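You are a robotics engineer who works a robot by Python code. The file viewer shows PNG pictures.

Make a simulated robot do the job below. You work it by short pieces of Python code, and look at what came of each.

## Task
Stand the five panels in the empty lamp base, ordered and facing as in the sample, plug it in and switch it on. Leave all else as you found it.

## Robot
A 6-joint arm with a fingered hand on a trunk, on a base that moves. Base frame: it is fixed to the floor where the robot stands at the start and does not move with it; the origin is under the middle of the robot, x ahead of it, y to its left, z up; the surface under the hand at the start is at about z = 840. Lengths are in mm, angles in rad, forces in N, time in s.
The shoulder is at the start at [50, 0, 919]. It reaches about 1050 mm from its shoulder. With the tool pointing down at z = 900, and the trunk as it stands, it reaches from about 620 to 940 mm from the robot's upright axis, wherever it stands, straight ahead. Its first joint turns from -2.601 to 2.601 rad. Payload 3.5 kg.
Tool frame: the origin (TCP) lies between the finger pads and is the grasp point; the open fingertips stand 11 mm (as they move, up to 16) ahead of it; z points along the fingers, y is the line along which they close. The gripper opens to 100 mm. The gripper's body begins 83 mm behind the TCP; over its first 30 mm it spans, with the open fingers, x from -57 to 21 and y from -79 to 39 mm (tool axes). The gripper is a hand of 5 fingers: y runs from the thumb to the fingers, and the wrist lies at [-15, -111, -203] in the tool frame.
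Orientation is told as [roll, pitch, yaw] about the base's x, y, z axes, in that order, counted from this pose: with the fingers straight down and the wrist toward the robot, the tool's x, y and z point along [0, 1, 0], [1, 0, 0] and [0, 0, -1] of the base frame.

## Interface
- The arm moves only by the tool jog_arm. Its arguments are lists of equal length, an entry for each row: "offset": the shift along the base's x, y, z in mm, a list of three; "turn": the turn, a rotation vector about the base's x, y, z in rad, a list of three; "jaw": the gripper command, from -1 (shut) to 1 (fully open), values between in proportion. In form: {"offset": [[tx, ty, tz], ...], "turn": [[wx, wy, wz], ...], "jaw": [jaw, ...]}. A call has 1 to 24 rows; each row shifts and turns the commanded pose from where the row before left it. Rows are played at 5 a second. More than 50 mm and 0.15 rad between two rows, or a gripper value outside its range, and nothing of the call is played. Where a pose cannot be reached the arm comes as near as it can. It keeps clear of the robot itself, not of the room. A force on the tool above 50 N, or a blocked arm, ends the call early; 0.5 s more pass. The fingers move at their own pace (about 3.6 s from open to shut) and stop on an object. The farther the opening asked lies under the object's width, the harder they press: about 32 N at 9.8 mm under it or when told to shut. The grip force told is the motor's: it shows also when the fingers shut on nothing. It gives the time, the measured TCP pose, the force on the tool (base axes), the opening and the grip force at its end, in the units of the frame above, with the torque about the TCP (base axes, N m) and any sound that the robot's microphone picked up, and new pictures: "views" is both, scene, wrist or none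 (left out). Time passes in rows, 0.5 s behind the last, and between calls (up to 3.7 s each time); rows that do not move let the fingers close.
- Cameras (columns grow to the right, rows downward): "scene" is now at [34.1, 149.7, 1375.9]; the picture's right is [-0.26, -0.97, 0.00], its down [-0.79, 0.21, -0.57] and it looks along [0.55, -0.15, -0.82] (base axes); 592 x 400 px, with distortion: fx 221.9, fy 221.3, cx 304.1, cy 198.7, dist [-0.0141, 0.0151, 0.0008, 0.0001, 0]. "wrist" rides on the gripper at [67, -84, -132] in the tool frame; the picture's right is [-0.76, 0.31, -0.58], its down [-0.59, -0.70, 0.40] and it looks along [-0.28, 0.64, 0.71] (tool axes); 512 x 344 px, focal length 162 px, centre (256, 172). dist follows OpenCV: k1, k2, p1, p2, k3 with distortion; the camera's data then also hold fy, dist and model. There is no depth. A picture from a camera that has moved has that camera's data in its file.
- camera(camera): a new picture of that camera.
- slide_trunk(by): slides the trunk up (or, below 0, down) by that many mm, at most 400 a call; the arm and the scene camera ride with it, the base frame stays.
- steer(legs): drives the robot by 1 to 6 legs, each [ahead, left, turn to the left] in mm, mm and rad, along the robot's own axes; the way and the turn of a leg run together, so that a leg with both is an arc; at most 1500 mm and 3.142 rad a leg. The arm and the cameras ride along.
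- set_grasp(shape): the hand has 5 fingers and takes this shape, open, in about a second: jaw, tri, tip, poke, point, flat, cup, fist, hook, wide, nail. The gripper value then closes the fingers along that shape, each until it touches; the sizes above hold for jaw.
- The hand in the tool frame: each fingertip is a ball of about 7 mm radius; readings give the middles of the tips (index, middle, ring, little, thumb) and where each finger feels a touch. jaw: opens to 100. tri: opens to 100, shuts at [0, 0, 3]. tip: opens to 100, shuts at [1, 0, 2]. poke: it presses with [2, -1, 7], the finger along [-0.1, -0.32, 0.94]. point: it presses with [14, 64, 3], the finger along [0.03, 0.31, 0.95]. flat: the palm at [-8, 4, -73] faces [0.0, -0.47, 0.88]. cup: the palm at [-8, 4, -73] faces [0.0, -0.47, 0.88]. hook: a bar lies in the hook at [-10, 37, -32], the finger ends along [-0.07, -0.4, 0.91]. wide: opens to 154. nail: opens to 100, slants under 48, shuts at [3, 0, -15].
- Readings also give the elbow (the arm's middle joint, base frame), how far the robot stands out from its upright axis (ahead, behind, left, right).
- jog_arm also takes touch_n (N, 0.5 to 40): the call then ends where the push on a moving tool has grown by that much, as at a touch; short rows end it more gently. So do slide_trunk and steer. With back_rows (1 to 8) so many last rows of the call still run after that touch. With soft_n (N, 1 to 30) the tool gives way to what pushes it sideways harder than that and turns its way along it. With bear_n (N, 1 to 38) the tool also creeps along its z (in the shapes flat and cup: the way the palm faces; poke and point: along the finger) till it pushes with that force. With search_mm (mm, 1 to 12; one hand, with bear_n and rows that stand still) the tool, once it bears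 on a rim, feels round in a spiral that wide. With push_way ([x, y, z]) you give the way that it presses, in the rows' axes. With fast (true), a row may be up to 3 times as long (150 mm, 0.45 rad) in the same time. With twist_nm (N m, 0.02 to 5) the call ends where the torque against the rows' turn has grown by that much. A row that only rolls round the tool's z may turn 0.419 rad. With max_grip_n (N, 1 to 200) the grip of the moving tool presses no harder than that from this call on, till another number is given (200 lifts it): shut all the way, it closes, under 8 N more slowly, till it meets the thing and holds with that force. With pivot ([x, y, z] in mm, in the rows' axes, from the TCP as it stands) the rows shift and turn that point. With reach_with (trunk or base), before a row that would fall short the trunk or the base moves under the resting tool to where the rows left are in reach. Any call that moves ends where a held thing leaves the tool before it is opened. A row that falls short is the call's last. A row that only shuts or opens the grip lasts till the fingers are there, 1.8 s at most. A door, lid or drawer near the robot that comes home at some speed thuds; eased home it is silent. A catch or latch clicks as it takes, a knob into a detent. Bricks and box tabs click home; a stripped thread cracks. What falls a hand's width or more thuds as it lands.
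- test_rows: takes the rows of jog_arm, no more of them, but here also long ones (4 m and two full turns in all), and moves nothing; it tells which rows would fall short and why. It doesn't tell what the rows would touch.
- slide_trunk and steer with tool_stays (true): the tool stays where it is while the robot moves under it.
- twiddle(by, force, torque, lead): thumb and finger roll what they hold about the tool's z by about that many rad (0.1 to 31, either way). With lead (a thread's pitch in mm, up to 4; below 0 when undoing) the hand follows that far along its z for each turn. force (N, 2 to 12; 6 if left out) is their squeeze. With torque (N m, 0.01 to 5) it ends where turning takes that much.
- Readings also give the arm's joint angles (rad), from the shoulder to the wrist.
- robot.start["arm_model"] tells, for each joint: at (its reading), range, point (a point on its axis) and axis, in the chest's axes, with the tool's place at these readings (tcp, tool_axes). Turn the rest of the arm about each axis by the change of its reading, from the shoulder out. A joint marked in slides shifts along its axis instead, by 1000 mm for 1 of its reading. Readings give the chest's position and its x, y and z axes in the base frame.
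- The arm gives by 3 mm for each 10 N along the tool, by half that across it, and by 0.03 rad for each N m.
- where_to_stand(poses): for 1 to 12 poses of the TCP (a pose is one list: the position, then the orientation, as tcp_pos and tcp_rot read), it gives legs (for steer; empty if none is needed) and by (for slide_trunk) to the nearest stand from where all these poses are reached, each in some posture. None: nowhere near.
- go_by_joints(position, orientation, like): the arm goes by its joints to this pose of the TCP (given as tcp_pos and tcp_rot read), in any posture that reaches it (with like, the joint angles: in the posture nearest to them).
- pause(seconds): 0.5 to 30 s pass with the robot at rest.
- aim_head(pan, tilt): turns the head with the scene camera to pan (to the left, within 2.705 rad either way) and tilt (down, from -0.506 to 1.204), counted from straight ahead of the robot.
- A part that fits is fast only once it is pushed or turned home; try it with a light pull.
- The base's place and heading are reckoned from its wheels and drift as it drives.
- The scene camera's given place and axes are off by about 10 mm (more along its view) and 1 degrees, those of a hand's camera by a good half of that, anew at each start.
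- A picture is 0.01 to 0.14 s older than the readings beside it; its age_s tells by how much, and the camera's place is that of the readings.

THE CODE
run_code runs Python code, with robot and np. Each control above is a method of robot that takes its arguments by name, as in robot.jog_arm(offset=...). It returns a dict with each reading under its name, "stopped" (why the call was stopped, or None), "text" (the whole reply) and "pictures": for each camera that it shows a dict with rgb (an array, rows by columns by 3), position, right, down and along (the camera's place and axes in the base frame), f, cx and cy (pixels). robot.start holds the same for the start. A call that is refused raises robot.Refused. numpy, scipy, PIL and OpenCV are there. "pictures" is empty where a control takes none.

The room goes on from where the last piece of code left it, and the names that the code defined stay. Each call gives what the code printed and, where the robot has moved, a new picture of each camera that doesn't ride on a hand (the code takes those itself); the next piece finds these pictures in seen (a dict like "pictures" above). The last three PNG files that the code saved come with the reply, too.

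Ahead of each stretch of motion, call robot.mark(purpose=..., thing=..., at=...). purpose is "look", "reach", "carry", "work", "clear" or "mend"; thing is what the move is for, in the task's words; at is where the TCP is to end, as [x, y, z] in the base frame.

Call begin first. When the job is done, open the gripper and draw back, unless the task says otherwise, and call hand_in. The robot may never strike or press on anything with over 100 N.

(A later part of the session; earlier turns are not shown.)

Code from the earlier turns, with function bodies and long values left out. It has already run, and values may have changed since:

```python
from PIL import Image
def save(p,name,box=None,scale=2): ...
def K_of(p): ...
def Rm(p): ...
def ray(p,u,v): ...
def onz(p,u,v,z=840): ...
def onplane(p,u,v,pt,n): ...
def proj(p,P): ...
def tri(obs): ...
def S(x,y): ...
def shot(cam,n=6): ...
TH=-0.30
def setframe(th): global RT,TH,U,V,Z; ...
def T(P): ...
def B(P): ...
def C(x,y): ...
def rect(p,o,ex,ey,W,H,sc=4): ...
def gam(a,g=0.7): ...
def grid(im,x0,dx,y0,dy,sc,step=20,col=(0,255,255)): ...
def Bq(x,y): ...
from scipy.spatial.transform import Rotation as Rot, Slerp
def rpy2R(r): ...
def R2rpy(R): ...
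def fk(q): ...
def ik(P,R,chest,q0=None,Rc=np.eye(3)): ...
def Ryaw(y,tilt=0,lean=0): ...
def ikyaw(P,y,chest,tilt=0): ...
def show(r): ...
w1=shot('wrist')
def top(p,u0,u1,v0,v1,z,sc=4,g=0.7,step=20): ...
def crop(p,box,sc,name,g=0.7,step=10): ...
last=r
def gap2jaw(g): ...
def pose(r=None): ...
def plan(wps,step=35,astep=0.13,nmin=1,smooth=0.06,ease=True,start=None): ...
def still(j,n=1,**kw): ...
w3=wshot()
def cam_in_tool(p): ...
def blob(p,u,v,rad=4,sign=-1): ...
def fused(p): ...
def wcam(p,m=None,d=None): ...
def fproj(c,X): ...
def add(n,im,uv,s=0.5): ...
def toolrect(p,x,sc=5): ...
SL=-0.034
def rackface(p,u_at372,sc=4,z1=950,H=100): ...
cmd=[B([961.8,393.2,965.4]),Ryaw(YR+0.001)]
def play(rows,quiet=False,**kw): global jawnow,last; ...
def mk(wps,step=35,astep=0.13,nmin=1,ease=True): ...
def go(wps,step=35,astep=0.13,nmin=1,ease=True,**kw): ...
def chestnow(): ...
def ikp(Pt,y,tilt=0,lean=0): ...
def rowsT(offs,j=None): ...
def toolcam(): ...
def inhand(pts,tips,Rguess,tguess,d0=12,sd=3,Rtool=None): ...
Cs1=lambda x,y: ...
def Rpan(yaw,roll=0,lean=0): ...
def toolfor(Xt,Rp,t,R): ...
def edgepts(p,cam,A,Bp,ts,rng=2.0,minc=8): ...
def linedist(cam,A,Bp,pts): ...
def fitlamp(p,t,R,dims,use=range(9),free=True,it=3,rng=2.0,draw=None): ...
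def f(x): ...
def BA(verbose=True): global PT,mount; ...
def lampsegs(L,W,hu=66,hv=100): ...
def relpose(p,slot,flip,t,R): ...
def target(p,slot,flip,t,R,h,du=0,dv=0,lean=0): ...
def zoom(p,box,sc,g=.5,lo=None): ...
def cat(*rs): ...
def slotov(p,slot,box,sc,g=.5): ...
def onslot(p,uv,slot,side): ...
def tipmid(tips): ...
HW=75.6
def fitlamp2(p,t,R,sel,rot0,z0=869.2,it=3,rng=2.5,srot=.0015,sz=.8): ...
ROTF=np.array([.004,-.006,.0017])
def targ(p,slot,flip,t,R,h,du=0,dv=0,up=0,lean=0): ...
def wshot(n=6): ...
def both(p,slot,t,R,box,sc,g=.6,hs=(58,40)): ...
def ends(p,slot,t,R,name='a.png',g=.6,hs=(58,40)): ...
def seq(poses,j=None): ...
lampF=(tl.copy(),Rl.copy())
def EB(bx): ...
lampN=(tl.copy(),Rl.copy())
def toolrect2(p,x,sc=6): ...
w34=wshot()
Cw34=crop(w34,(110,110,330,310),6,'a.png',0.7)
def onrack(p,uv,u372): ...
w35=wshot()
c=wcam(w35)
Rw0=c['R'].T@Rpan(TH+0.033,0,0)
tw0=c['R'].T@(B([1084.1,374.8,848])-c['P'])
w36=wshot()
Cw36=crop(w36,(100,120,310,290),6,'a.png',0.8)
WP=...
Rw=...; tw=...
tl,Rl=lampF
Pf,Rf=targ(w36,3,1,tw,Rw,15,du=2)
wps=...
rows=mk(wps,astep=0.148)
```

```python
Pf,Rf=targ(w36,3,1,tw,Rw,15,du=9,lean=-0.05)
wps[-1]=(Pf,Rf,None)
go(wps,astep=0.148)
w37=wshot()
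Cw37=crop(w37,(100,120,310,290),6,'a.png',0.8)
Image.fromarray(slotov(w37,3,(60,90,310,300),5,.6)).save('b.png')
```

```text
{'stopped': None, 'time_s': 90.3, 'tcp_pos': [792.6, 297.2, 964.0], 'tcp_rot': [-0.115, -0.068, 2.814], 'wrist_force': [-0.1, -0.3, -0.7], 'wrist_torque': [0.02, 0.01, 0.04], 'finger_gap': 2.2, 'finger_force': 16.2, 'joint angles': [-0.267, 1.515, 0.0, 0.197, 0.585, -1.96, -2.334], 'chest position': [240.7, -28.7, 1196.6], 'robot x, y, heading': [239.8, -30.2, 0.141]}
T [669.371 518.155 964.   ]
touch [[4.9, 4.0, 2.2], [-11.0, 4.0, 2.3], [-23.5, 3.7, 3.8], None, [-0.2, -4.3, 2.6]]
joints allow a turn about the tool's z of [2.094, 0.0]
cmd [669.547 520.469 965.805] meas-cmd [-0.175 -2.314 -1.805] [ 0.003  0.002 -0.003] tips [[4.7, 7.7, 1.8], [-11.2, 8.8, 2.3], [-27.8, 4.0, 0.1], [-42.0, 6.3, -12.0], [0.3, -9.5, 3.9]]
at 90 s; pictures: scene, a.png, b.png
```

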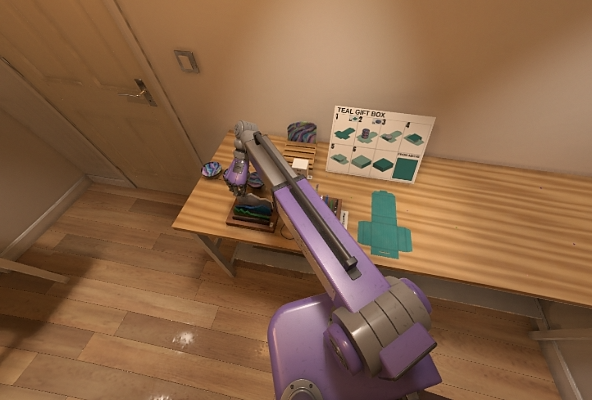

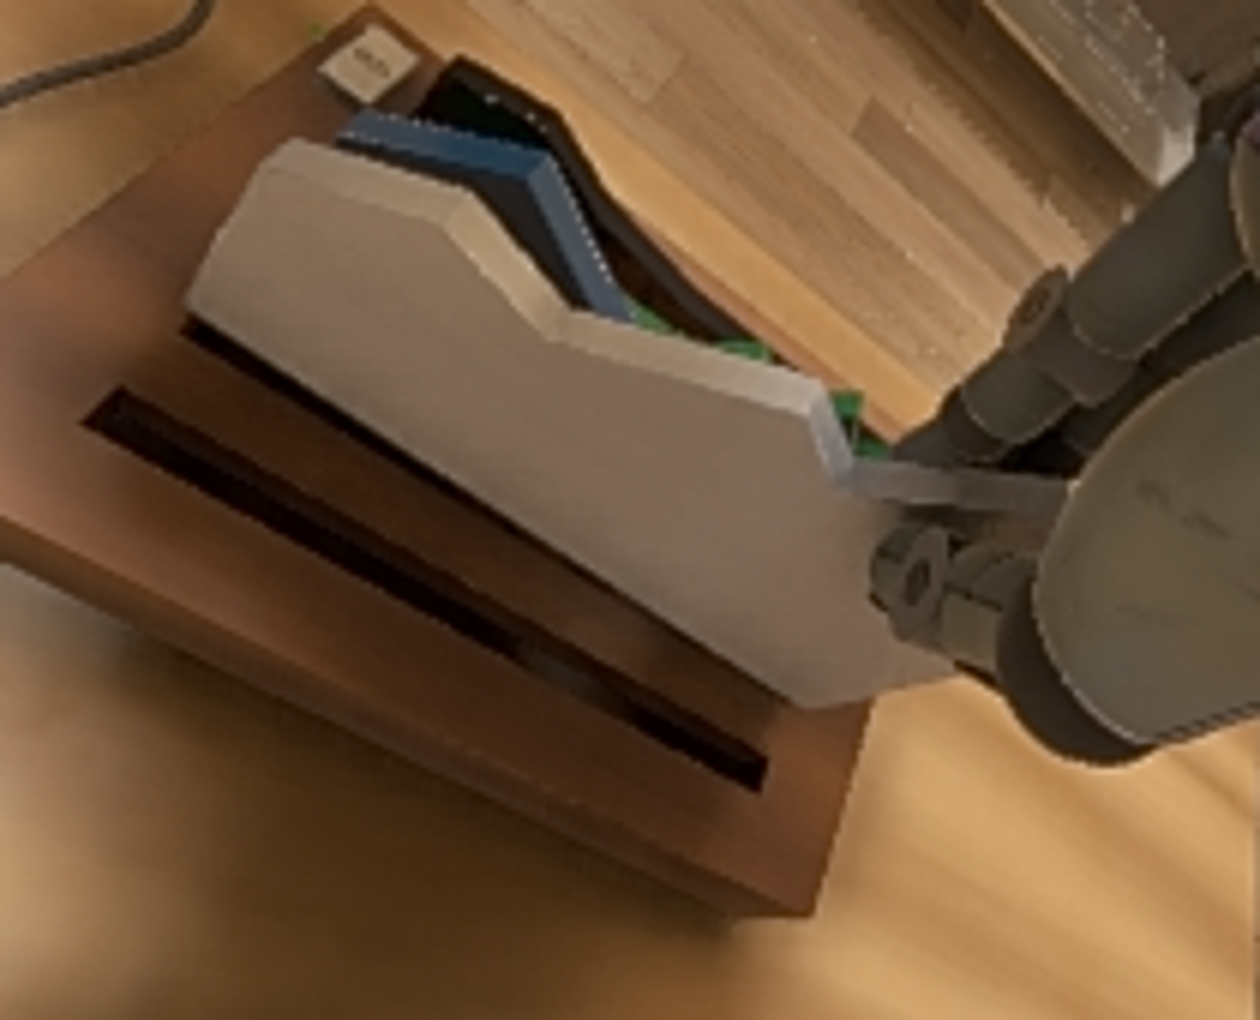

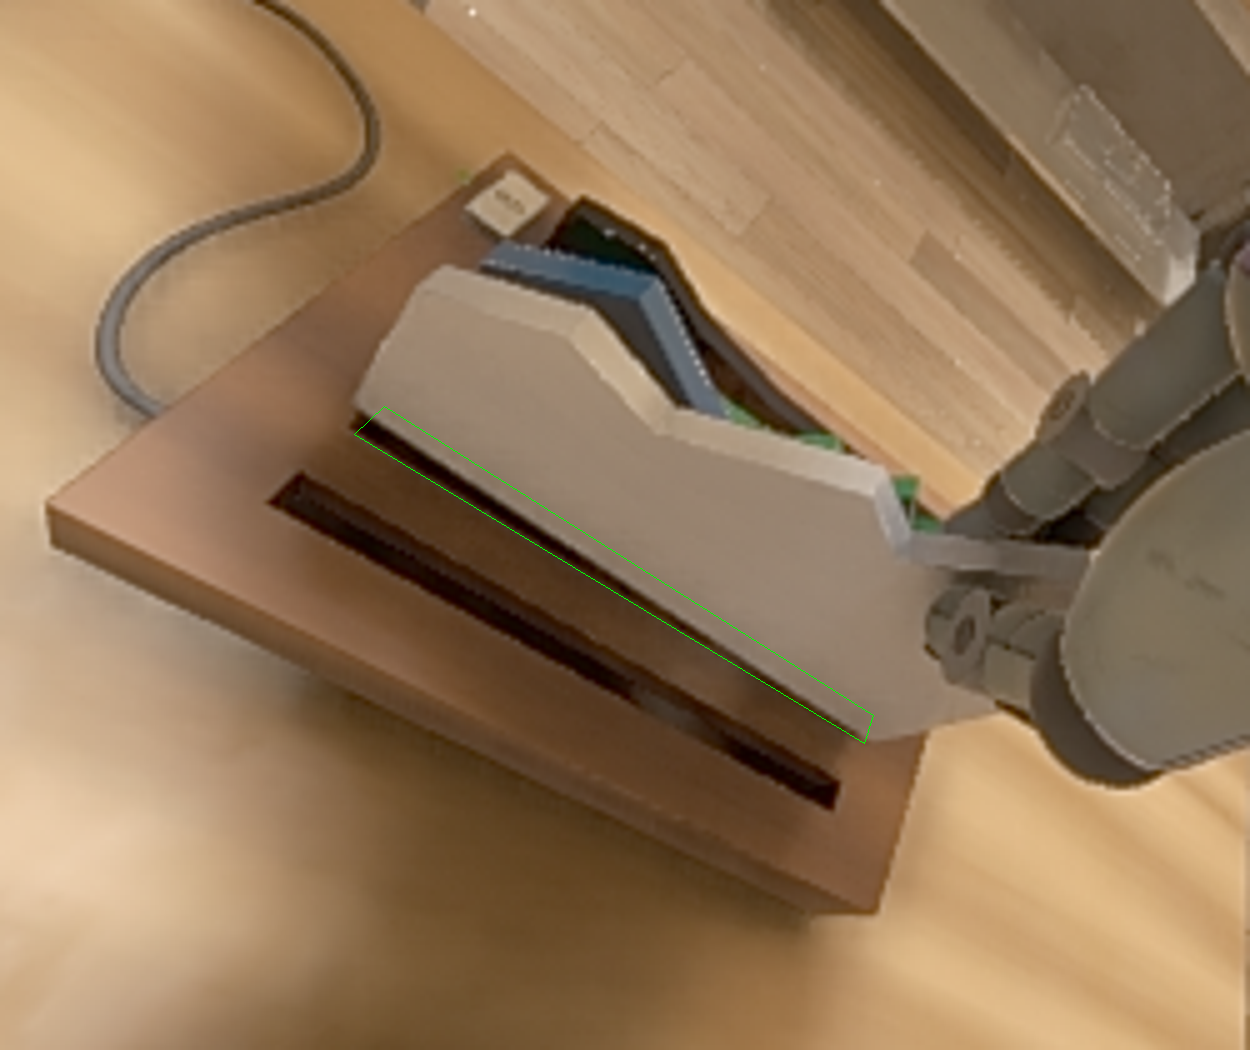

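```python
selW={13:(.03,.4),16:None,17:None,18:None,19:None,21:None,20:(.72,.97),22:(.02,.45)}
tl,Rl=fitlamp2(w37,tl,Rl,selW,ROTF,z0=868.6)
WP=[(-1,HW,None),(-1,HW,38.6),(1,HW,38.6),(-1,52.3,54.0),(1,52.3,54.0),(-1,29.6,46.0),(-1,-4.2,72.3),(1,-4.2,72.3),(-1,-20.6,62.6),(-1,-HW,None)]
tw,Rw=inhand([(a,Cw37(*q)) for a,q in zip(WP,[(184,302),(262,168),(293,136),(441,226),(469,189),(547,340),(808,414),(822,380),(842,495),(803,713)])],last['fingertips'],Rw,tw,10.5,.6)
d,a=relpose(w37,3,1,tw,Rw)
P,R=targ(w37,3,1,tw,Rw,2.5,dv=1,up=.02)
print(T(P-cmd[0]),R2rpy(R))
go([(P,R,None)],step=7,astep=.04)
w38=wshot()
selW.pop(13)
tl,Rl=fitlamp2(w38,tl,Rl,selW,ROTF,z0=868.6)
relpose(w38,3,1,tw,Rw);bx=ends(w38,3,tw,Rw,hs=(49,63),g=.8)
Cw38=crop(w38,(100,120,310,290),6,'b.png',0.8)
```

```text
lamp [642.88  481.596 867.875] rot [ 4.032 -5.935  2.29 ] n 103 med px 0.10019277832943245
res [-1.3 -0.6 -0.5 -2.   0.7  0.5  0.6 -1.1  0.5  2.6  0.2  0.8 -0.9  0.2
 -0.7  0.8 -0.2 -1.3  2.   0.1 -0.1  1.2] depth 11.202962573475185 sd [0.223 0.375 0.593 0.006 0.004 0.003 0.527]
turn from guess (panel axes) [ 0.017 -0.03  -0.021] shift [3.324 0.557 0.335] TCP in panel [  0.413 -37.204  81.106]
panel rel slot: d [ 4.932 -1.843 15.099] ang [-0.017 -0.019 -0.025]
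[-4.291 -0.131 -9.744] [-0.149 -0.084  2.845]
{'stopped': None, 'time_s': 91.4, 'tcp_pos': [789.2, 300.0, 954.4], 'tcp_rot': [-0.151, -0.09, 2.839], 'wrist_force': [1.0, 0.4, -1.1], 'wrist_torque': [0.06, -0.05, -0.01], 'finger_gap': 2.2, 'finger_force': 16.3, 'joint angles': [-0.264, 1.497, 0.0, 0.195, 0.606, -1.953, -2.377], 'chest position': [240.8, -28.7, 1196.6], 'robot x, y, heading': [239.8, -30.2, 0.141]}
T [665.295 519.825 954.4  ]
touch [[4.6, 4.2, 2.1], [-10.7, 3.7, 2.5], [-22.5, 2.8, 3.6], None, [-0.6, -3.7, 3.0]]
joints allow a turn about the tool's z of [2.094, -0.175]
cmd [665.255 520.339 956.061] meas-cmd [ 0.04  -0.513 -1.661] [ 0.004  0.005 -0.006] tips [[4.7, 7.7, 1.8], [-11.2, 8.8, 2.3], [-27.8, 4.0, 0.1], [-42.0, 6.3, -12.0], [0.3, -9.5, 3.9]]
lamp [642.956 482.109 867.609] rot [ 3.461 -5.607  2.109] n 98 med px 0.10117409069359846
panel rel slot: d [0.897 2.077 4.259] ang [ 0.02  -0.001 -0.003]
at 91 s; pictures: scene, a.png, b.png
```

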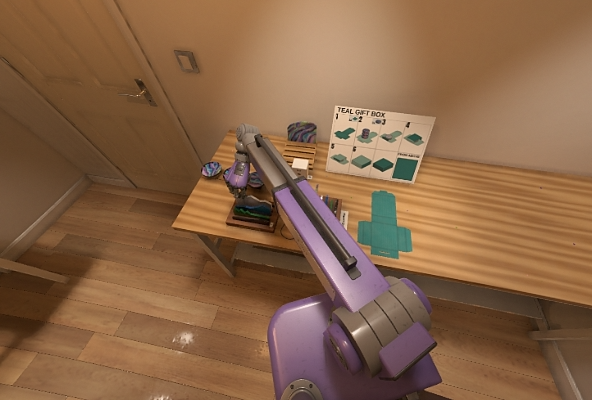

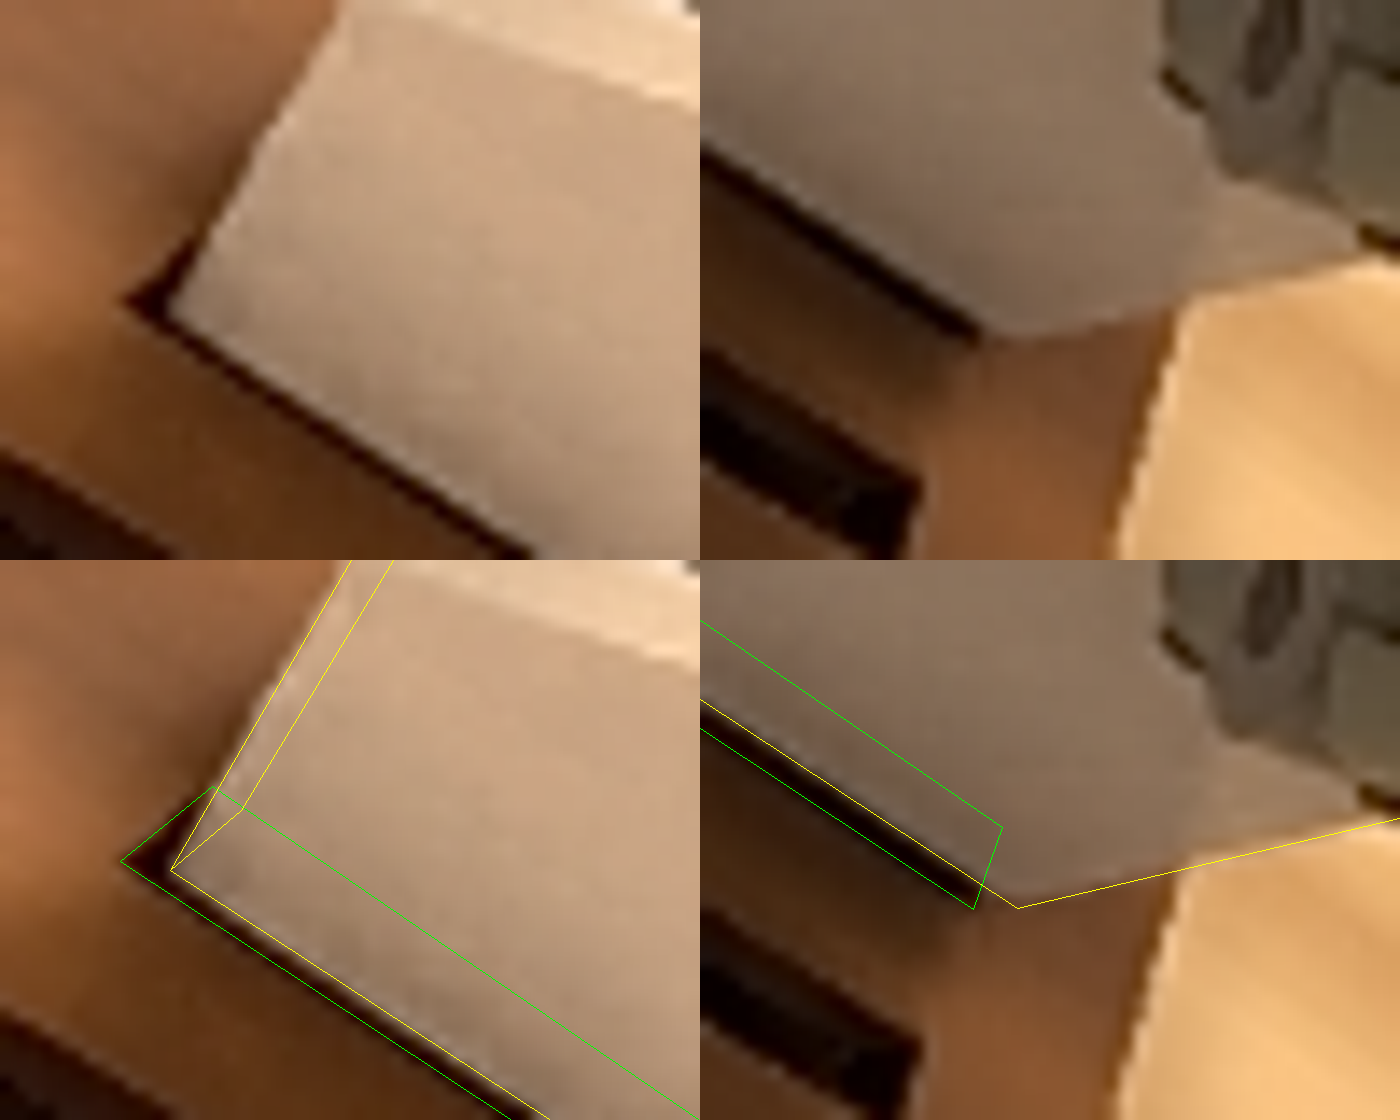

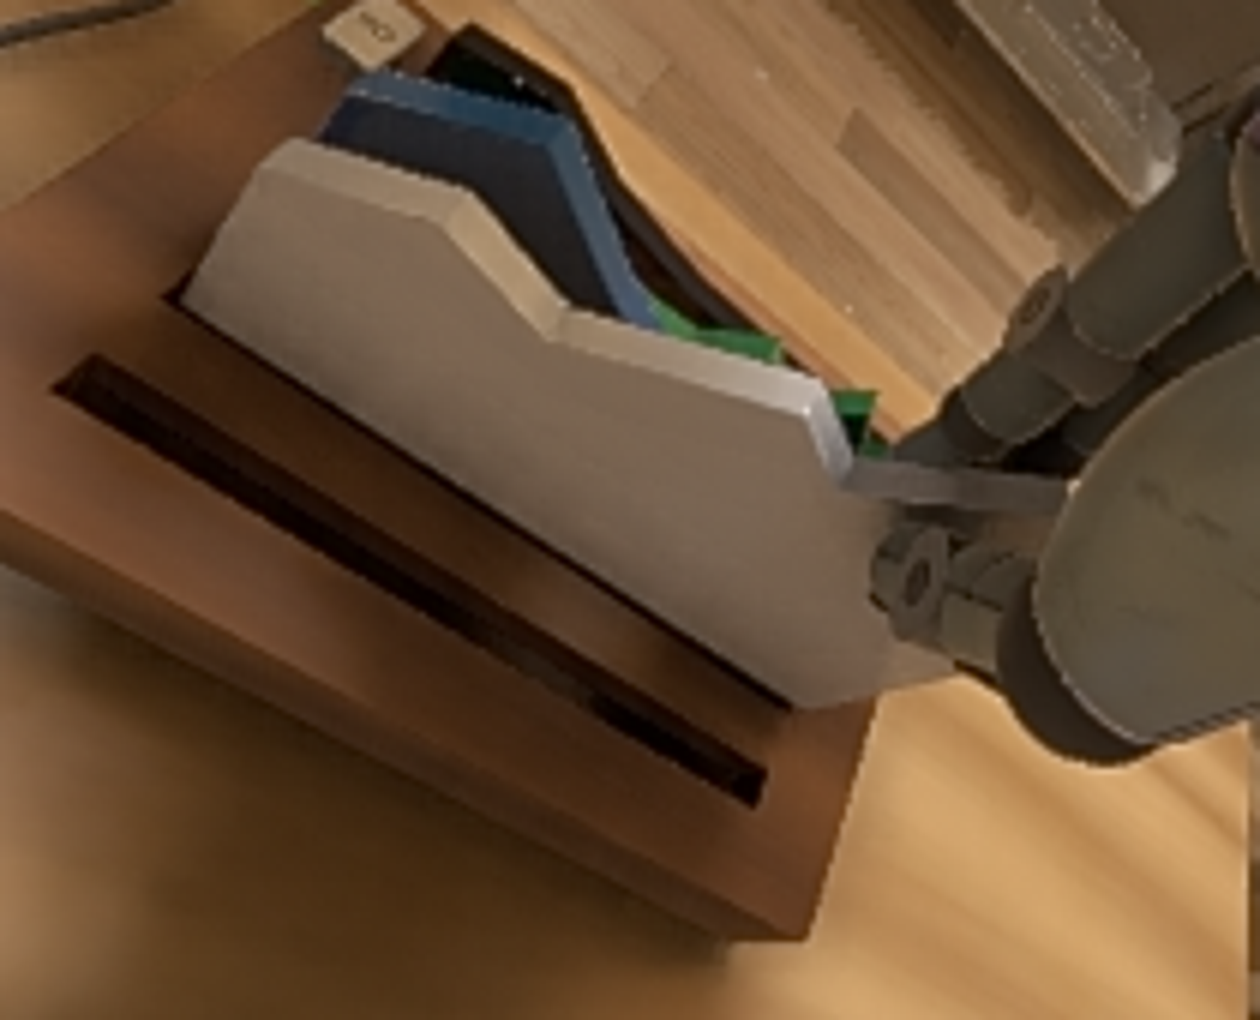

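```python
rows=seq([targ(w38,3,1,tw,Rw,h,du=-0.1,dv=dv,up=up) for h,dv,up in [(0.8,1.2,.02),(-1.4,0.8,.02),(-2.6,-0.4,.02),(-4.3,-0.6,.012),(-7,-0.1,0),(-9.6,0,0)]])
play(rows,touch_n=4)
w39=wshot()
tl,Rl=fitlamp2(w39,tl,Rl,selW,ROTF,z0=868.6)
relpose(w39,3,1,tw,Rw);bx=ends(w39,3,tw,Rw,hs=(49,63),g=.8)
```

```text
{'stopped': None, 'time_s': 93.0, 'tcp_pos': [790.2, 299.4, 940.7], 'tcp_rot': [-0.134, -0.084, 2.847], 'wrist_force': [0.5, 0.5, -2.2], 'wrist_torque': [0.02, -0.06, 0.0], 'finger_gap': 2.1, 'finger_force': 16.1, 'joint angles': [-0.269, 1.478, 0.0, 0.199, 0.586, -1.946, -2.384], 'chest position': [240.7, -28.7, 1196.6], 'robot x, y, heading': [239.8, -30.2, 0.141]}
T [666.428 519.548 940.7  ]
touch [[6.6, 3.5, 2.2], [-12.6, 3.8, 3.4], [-23.1, 3.1, 2.5], None, [-0.3, -3.6, 2.6]]
joints allow a turn about the tool's z of [2.094, -0.175]
cmd [664.295 519.934 941.47 ] meas-cmd [ 2.133 -0.386 -0.77 ] [ 0.004 -0.002  0.   ] tips [[6.0, 8.5, 1.5], [-11.9, 9.1, 2.7], [-27.8, 4.0, 0.1], [-42.0, 6.3, -12.0], [0.3, -9.5, 3.9]]
lamp [643.527 481.918 868.754] rot [ 3.651 -5.809  1.826] n 98 med px 0.09962035832755821
panel rel slot: d [ 1.394  0.612 -9.322] ang [ 0.002 -0.004  0.006]
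at 93 s; pictures: scene, a.png
```

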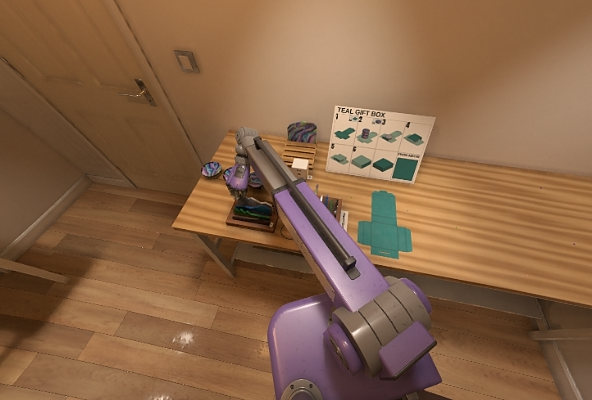

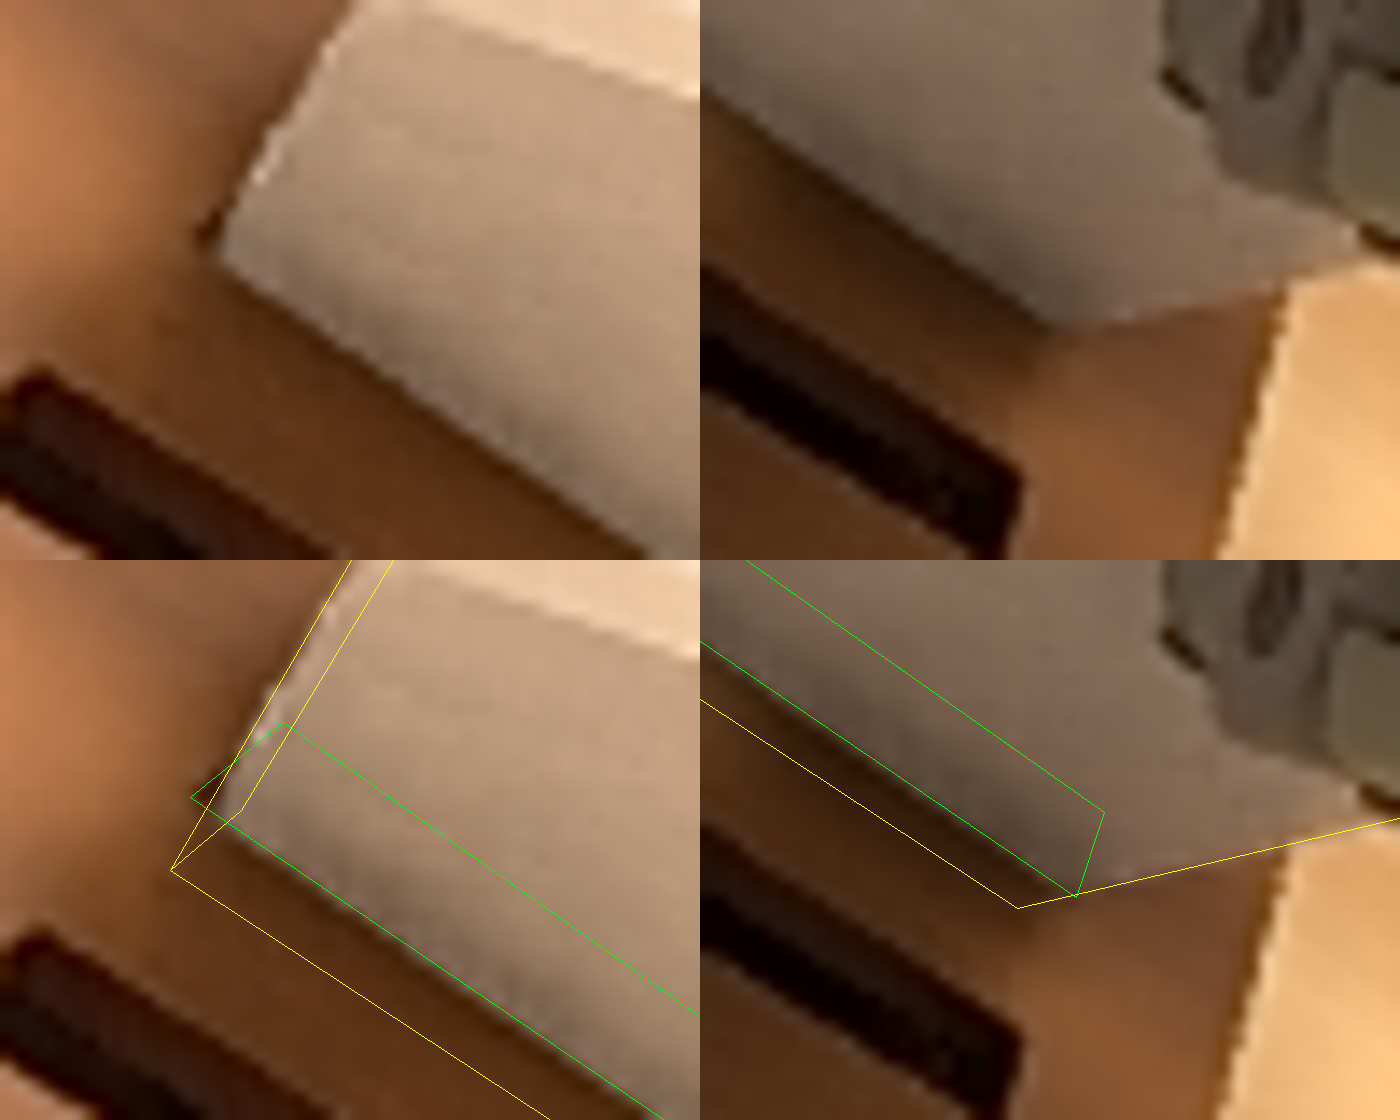

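```python
lampF=(tl.copy(),Rl.copy())
cmd[0]=cmd[0]+B([1,0,-0.5]);p0=T(cmd[0])
robot.mark(purpose='clear',thing='white panel',at=list(B(p0+[0,0,48])))
still(gap2jaw(19),1,quiet=True);print(last['finger_gap'],last.get('touch'))
w40=wshot()
Cw40=crop(w40,(100,120,310,290),6,'b.png',0.8)
robot.mark(purpose='reach',thing='sky panel',at=list(B([1125,376,974])))
Ra_=Ryaw(TH+0.033,-.15,-.2)
wps=[(B(p0+[0,0,50]),Rot.from_rotvec(-0.1*V).as_matrix()@cmd[1],None),(B([710,505,1005]),Ryaw(TH+2.65,-.15),None),(B([860,460,1020]),Ryaw(TH+1.5,-.15,-.08),None),(B([1050,398,1020]),Ryaw(TH+.4,-.15,-.17),None),(B([1123,376,1008]),Ra_,None)]
rows=mk(wps,astep=0.148);print(len(rows['jaw']),T(np.array(rows['offset'][:3])),robot.test_rows(**{k:v[:24] for k,v in rows.items()})['text'])
```

```text
17.5 None
24 [[ 0.005 -0.002 17.039]
 [ 2.091 -0.698 29.263]
 [11.322 -3.782  7.902]] every row is in reach
fingertips at the last pose, as now bent (base frame): [[1201.0, 28.0, 1007.0], [1197.0, 12.0, 1009.0], [1192.0, -4.0, 1016.0], [1189.0, -15.0, 1029.0], [1167.0, 31.0, 1002.0]]
at 95 s; pictures: scene, b.png
```

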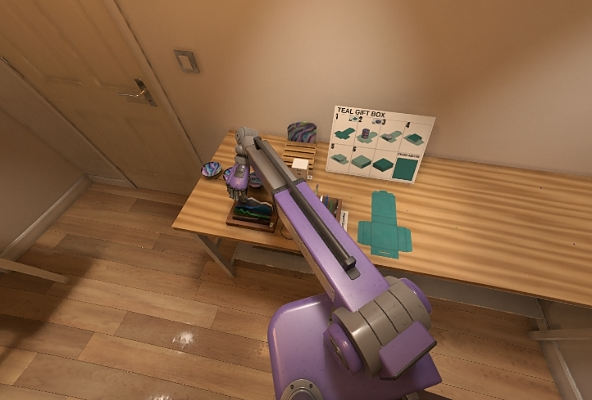

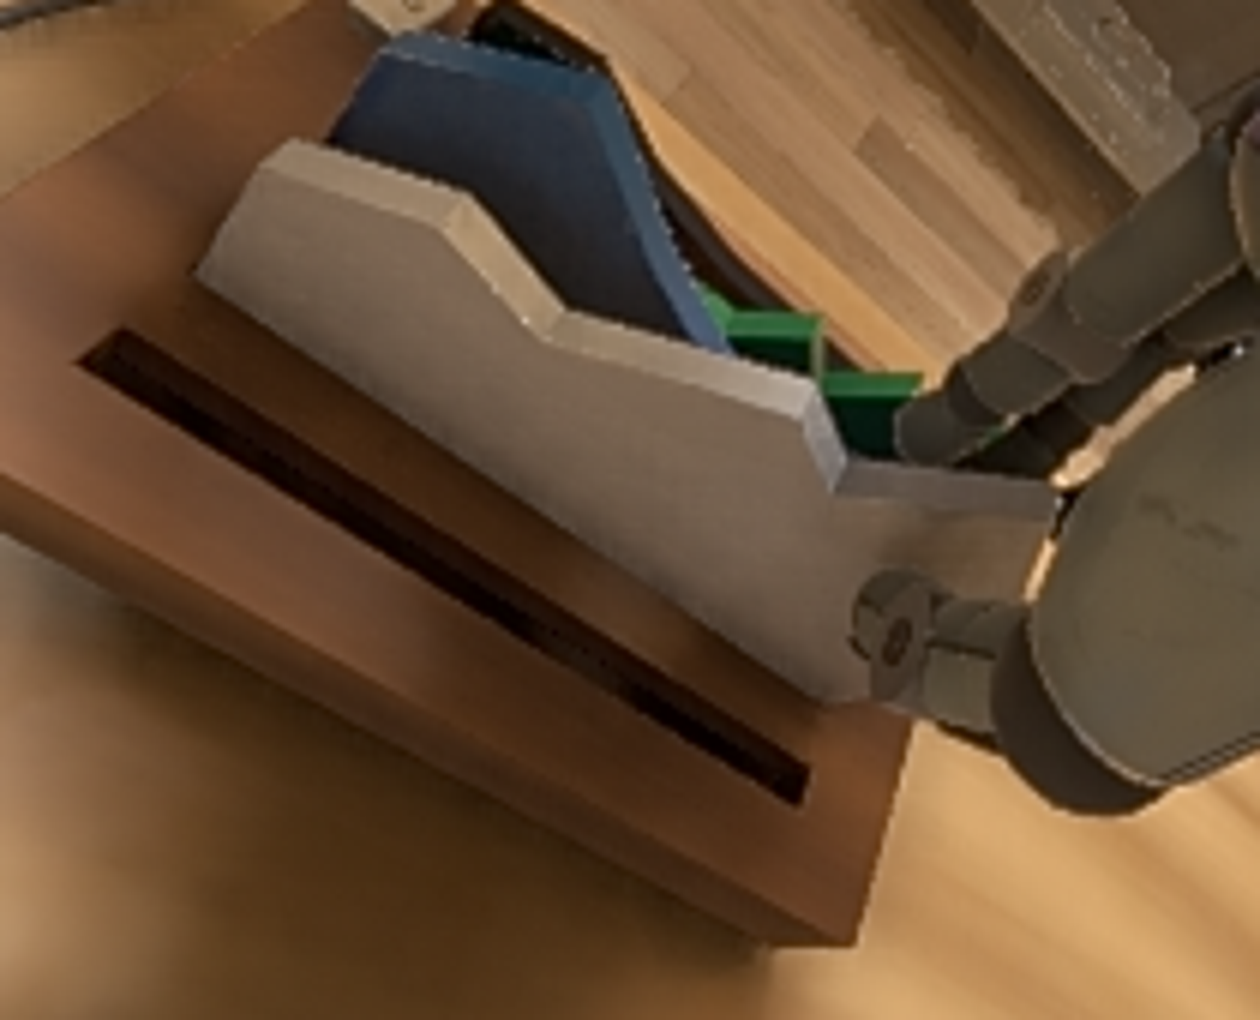

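```python
play(rows)
w41=wshot()
Cw41=crop(w41,(120,130,340,310),6,'a.png',0.7)
c=wcam(w41);print(T(c['P']))
for n in ['a_lt']: print(n,((fproj(c,PT[n])[0]+.5-[120,130])*6).round())
```

```text
{'stopped': None, 'time_s': 100.3, 'tcp_pos': [1186.0, 28.5, 1009.1], 'tcp_rot': [-0.156, -0.203, -0.236], 'wrist_force': [-0.3, -0.4, 0.3], 'wrist_torque': [0.01, 0.03, 0.02], 'finger_gap': 18.1, 'finger_force': 0.1, 'joint angles': [0.01, 1.557, 0.0, 0.281, -0.543, -0.846, 0.548], 'chest position': [241.5, -29.4, 1198.1], 'robot x, y, heading': [239.8, -30.2, 0.141]}
T [1124.607  377.714 1009.1  ]
joints allow a turn about the tool's z of [0.698, -1.222]
cmd [1123.  376. 1008.] meas-cmd [1.607 1.714 1.1  ] [-0.004 -0.004  0.   ] tips [[6.0, 16.5, 2.9], [-11.2, 17.0, 3.5], [-27.7, 15.8, 0.9], [-42.5, 19.5, -11.4], [0.7, -16.9, 2.7]]
[1124.886  377.764 1009.46 ]
a_lt [258. 355.]
at 100 s; pictures: scene, a.png
```

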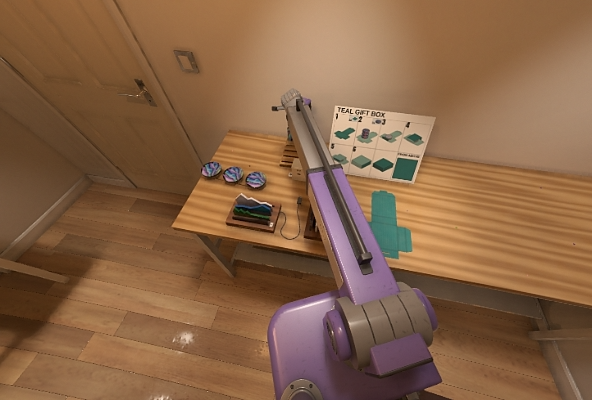

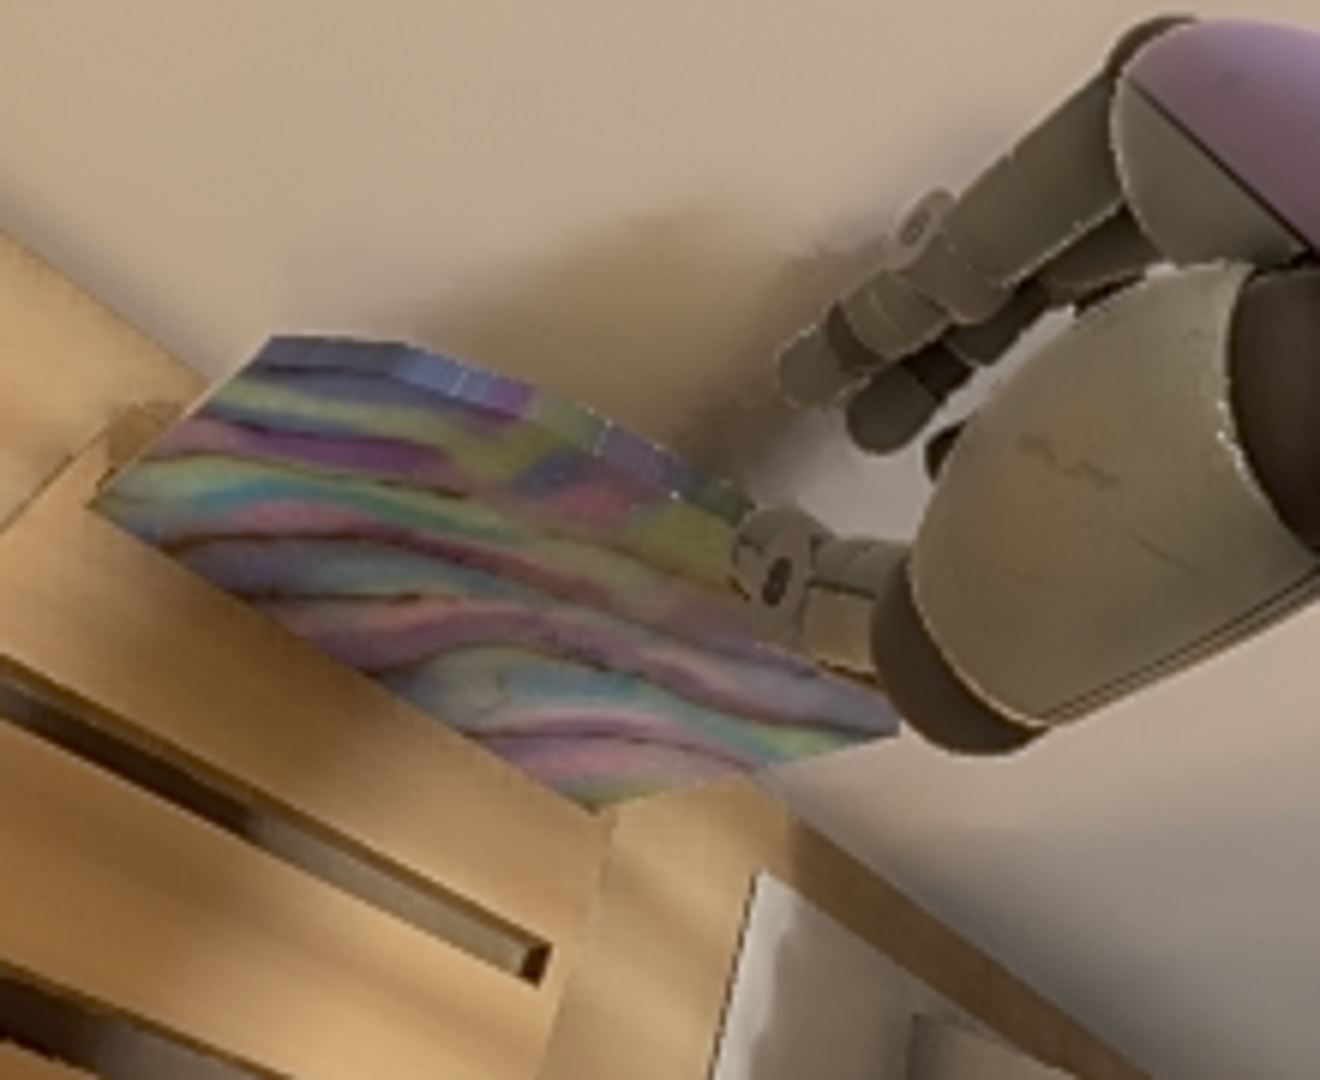

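```python
for q in [(92,505),(251,366),(384,377),(594,814),(898,735)]: print(onrack(w41,Cw41(*q),1121.2))
go([(B([1122.7,375.5,973]),None,None)],step=8,touch_n=3)
if not last['stopped'] and 'touch' not in last:
    play(rowsT([(0,0,0),(0,0,0)],-1),max_grip_n=20)
w42=wshot()
Cw42=crop(w42,(120,120,340,300),6,'a.png',0.7)
```

```text
[1118.494  451.601  857.794]
[1118.49   451.701  937.222]
[1119.034  435.703  958.084]
[1123.618  300.891  856.732]
[1123.552  302.828  966.616]
{'stopped': None, 'time_s': 102.3, 'tcp_pos': [1182.9, 27.4, 972.9], 'tcp_rot': [-0.156, -0.203, -0.236], 'wrist_force': [-0.8, -0.5, -0.2], 'wrist_torque': [0.04, 0.02, -0.01], 'finger_gap': 18.1, 'finger_force': 0.0, 'joint angles': [0.014, 1.51, 0.0, 0.279, -0.564, -0.806, 0.578], 'chest position': [241.4, -29.4, 1198.1], 'robot x, y, heading': [239.8, -30.2, 0.141]}
T [1121.97   375.747  972.9  ]
joints allow a turn about the tool's z of [0.698, -1.222]
cmd [1122.7  375.5  973. ] meas-cmd [-0.73   0.247 -0.1  ] [-0.004 -0.004  0.   ] tips [[6.0, 16.5, 2.9], [-11.2, 17.0, 3.5], [-27.7, 15.8, 0.9], [-42.5, 19.5, -11.4], [0.7, -16.9, 2.7]]
{'stopped': None, 'time_s': 104.2, 'tcp_pos': [1182.7, 27.5, 973.0], 'tcp_rot': [-0.156, -0.202, -0.235], 'wrist_force': [-0.9, 0.6, 0.3], 'wrist_torque': [0.02, 0.05, 0.13], 'finger_gap': 6.7, 'finger_force': 19.8, 'joint angles': [0.014, 1.51, 0.0, 0.279, -0.559, -0.806, 0.572], 'chest position': [241.5, -29.4, 1198.1], 'robot x, y, heading': [239.7, -30.2, 0.141]}
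T [1121.75   375.784  973.   ]
mean force [-0.2, 0.23, -0.05]
touch [[5.5, 3.9, 1.8], [-10.7, 4.1, 3.3], [-26.6, 4.2, -0.6], None, [0.3, -4.2, 4.1]]
joints allow a turn about the tool's z of [0.698, -1.222]
cmd [1122.7  375.5  973. ] meas-cmd [-0.95   0.284  0.   ] [-0.004 -0.003  0.001] tips [[6.2, 8.3, 2.1], [-10.4, 8.2, 4.2], [-26.9, 9.2, 1.1], [-42.6, 23.2, -11.3], [0.0, -8.8, 2.5]]
at 104 s; pictures: scene, a.png
```

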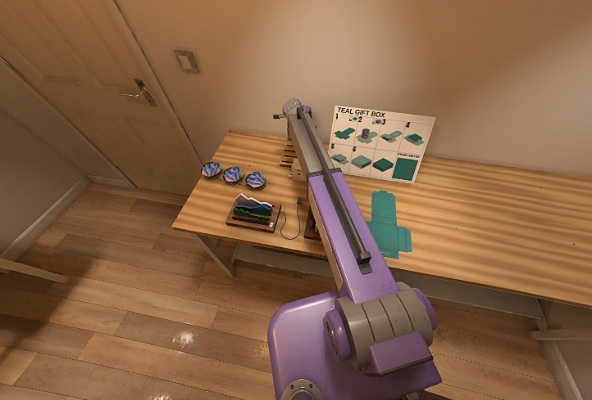

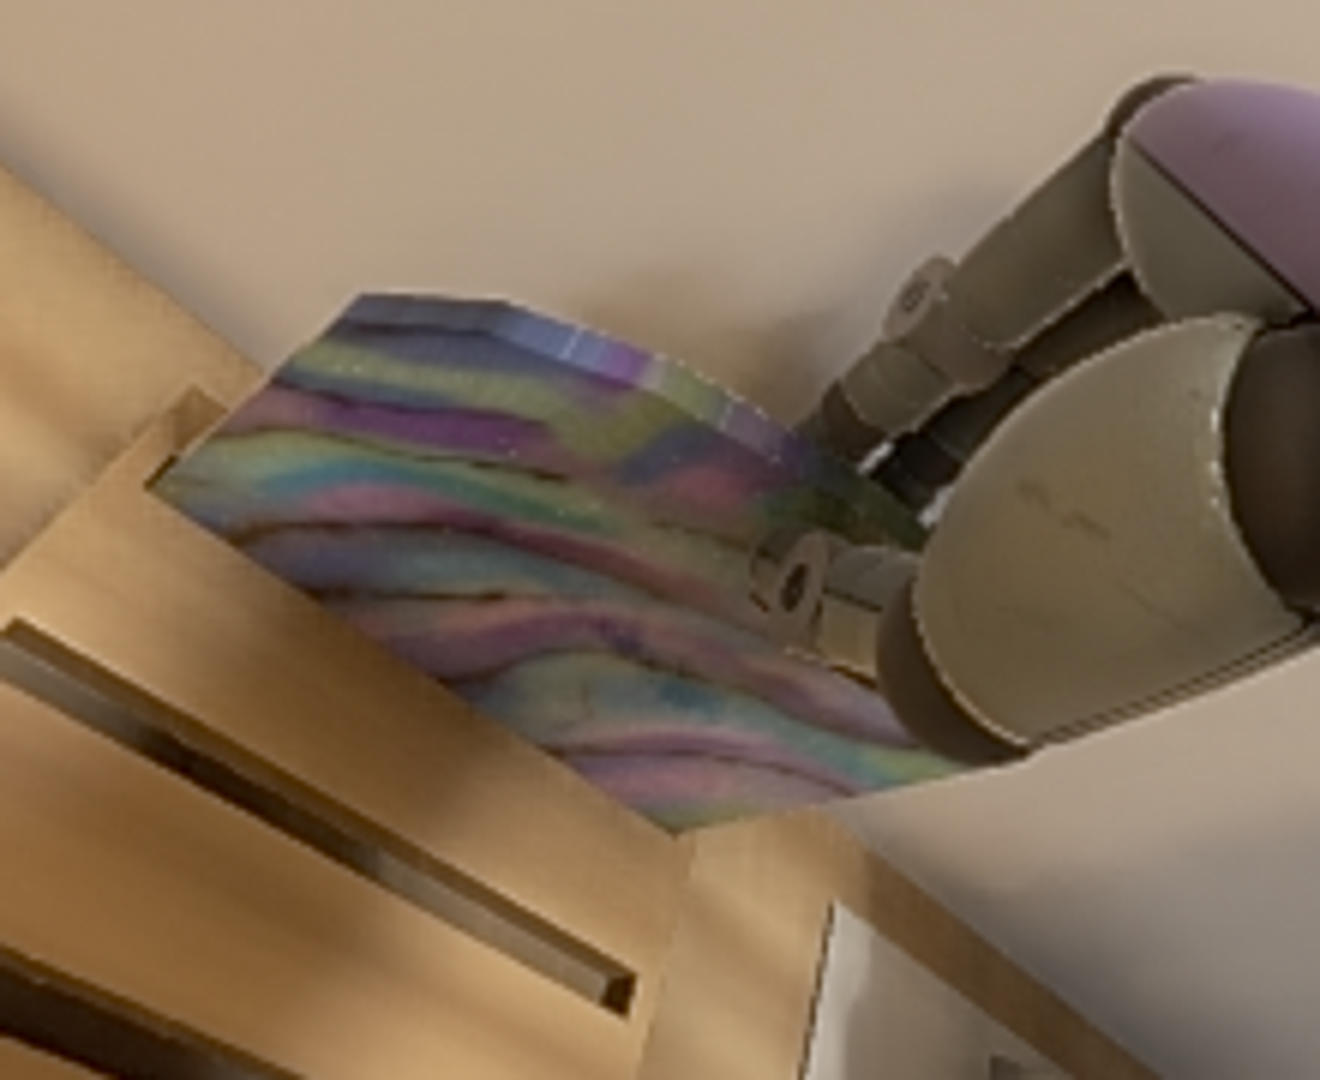

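```python
c=wcam(w42);Ra0=c['R'].T@Rpan(TH+0.033,0,-0.02);ta0=c['R'].T@(B([1124.6,376.5,847.3])-c['P'])
robot.mark(purpose='carry',thing='sky panel',at=list(B([688,482,985])))
rows=rowsT([(0.5,0,3),(0.5,0,6),(-1,0,8),(-8,5,14),(-18,14,16),(-26,22,12),(-14,12,4)])
for i in (3,4,5,6): rows['turn'][i]=list(0.025*V)
play(rows)
w43=wshot()
Cw43=crop(w43,(120,130,320,290),6,'a.png',0.8)
print(tri([(wcam(w3),128/2.5,690/2.5),(wcam(w1),43/2.5,232/2.5)]))
```

```text
{'stopped': None, 'time_s': 106.3, 'tcp_pos': [1136.9, 95.0, 1033.1], 'tcp_rot': [-0.145, -0.097, -0.238], 'wrist_force': [0.7, -0.4, -1.7], 'wrist_torque': [0.01, -0.04, 0.0], 'finger_gap': 5.2, 'finger_force': 19.8, 'joint angles': [-0.077, 1.607, 0.0, 0.262, -0.497, -1.014, 0.557], 'chest position': [241.6, -29.2, 1198.1], 'robot x, y, heading': [239.8, -30.2, 0.141]}
T [1058.048  426.734 1033.1  ]
touch [[6.1, 4.0, 1.8], [-11.1, 2.4, 3.3], [-26.2, 0.6, -0.8], None, [-0.2, -4.4, 3.1]]
joints allow a turn about the tool's z of [0.873, -1.396]
cmd [1056.7  428.5 1036. ] meas-cmd [ 1.348 -1.766 -2.9  ] [ 0.002  0.001 -0.   ] tips [[6.2, 8.3, 2.1], [-11.8, 8.3, 3.4], [-26.7, 5.3, -1.3], [-41.2, 18.0, -11.1], [1.4, -9.4, 3.2]]
(array([963.221, 215.576, 897.856]), [9.255651714948002, 5.579603635510002])
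at 106 s; pictures: scene, a.png
```

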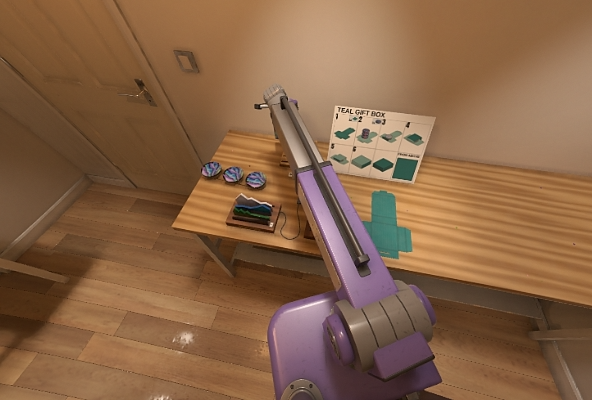

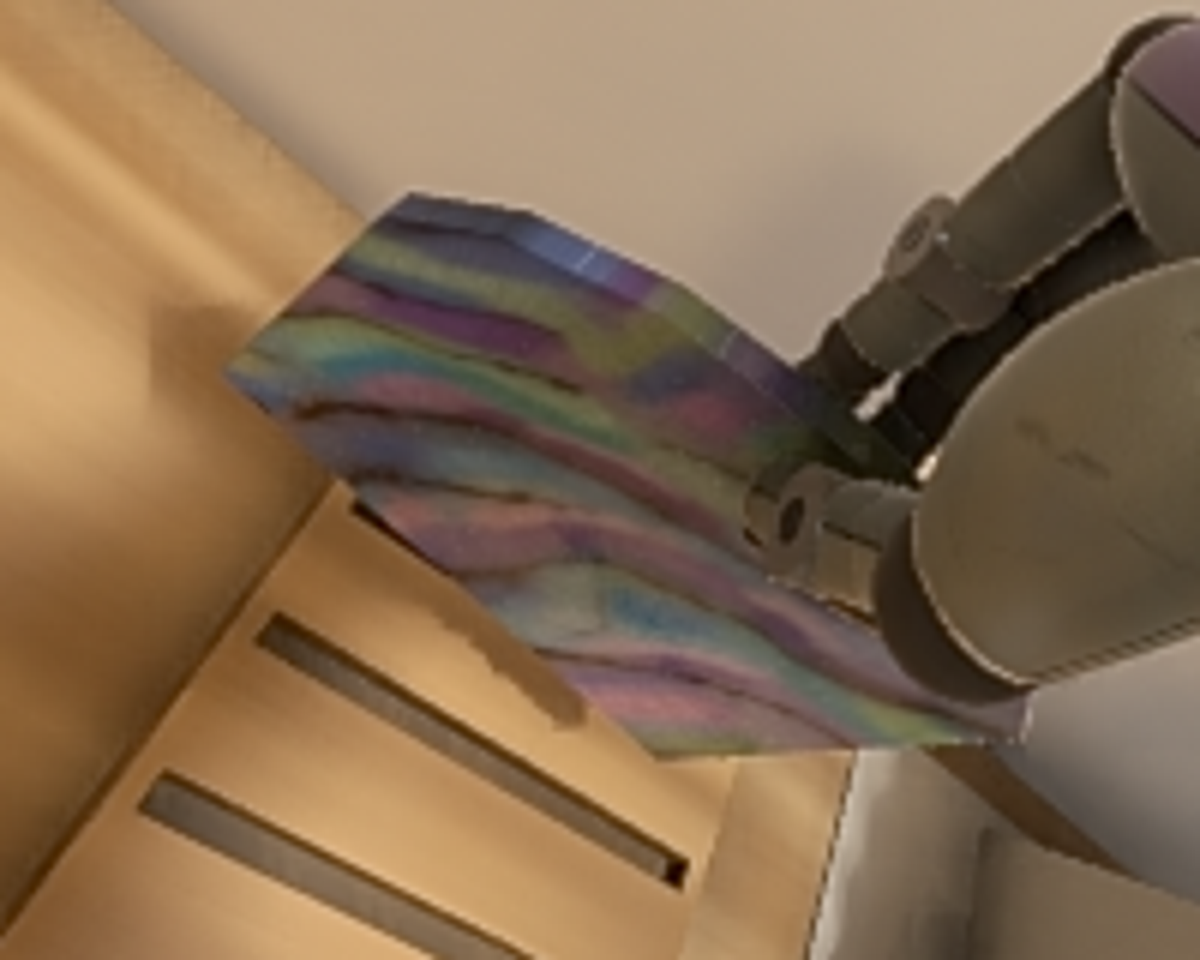

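```python
AP=[(-1,HW,None),(-1,HW,80.3),(1,HW,80.3),(-1,HW-16,101.2),(1,HW-16,101.2),(-1,-HW,None),(-1,-HW,110.5)]
ta,Ra=inhand([(a,Cw43(*q)) for a,q in zip(AP,[(224,374),(388,219),(411,191),(509,238),(530,210),(657,759),(1022,741)])],last['fingertips'],Ra0,ta0,10.5,.8)
tl,Rl=lampN
Pf,Rf=targ(w43,4,0,ta,Ra,30,du=3)
print(T(Pf),R2rpy(Rf))
wps=[(B([985,478,1043]),Rf,None),(B([770,483,1043]),Rf,None),(B([715,483,1030]),Rf,None),(Pf,Rf,None)]
rows=mk(wps,step=30,astep=.08)
print(len(rows['jaw']),robot.test_rows(**rows)['text'])
```

```text
res [ 0.2 -2.1 -1.6 -1.7  0.2  1.2 -0.6  0.   1.1  2.2  0.1  1.5  0.6 -1.
 -0.7  1. ] depth 11.300706694171733 sd [0.357 0.455 0.891 0.005 0.004 0.004 0.712]
turn from guess (panel axes) [-0.018 -0.129 -0.138] shift [16.373 -2.544 -2.952] TCP in panel [  0.063  -2.467 130.078]
[ 691.527  482.078 1032.196] [-0.129 -0.052 -0.131]
14 every row is in reach
fingertips at the last pose, as now bent (base frame): [[812.0, 260.0, 1030.0], [808.0, 243.0, 1031.0], [805.0, 228.0, 1036.0], [814.0, 214.0, 1050.0], [794.0, 258.0, 1029.0]]
at 106 s; pictures: scene
```

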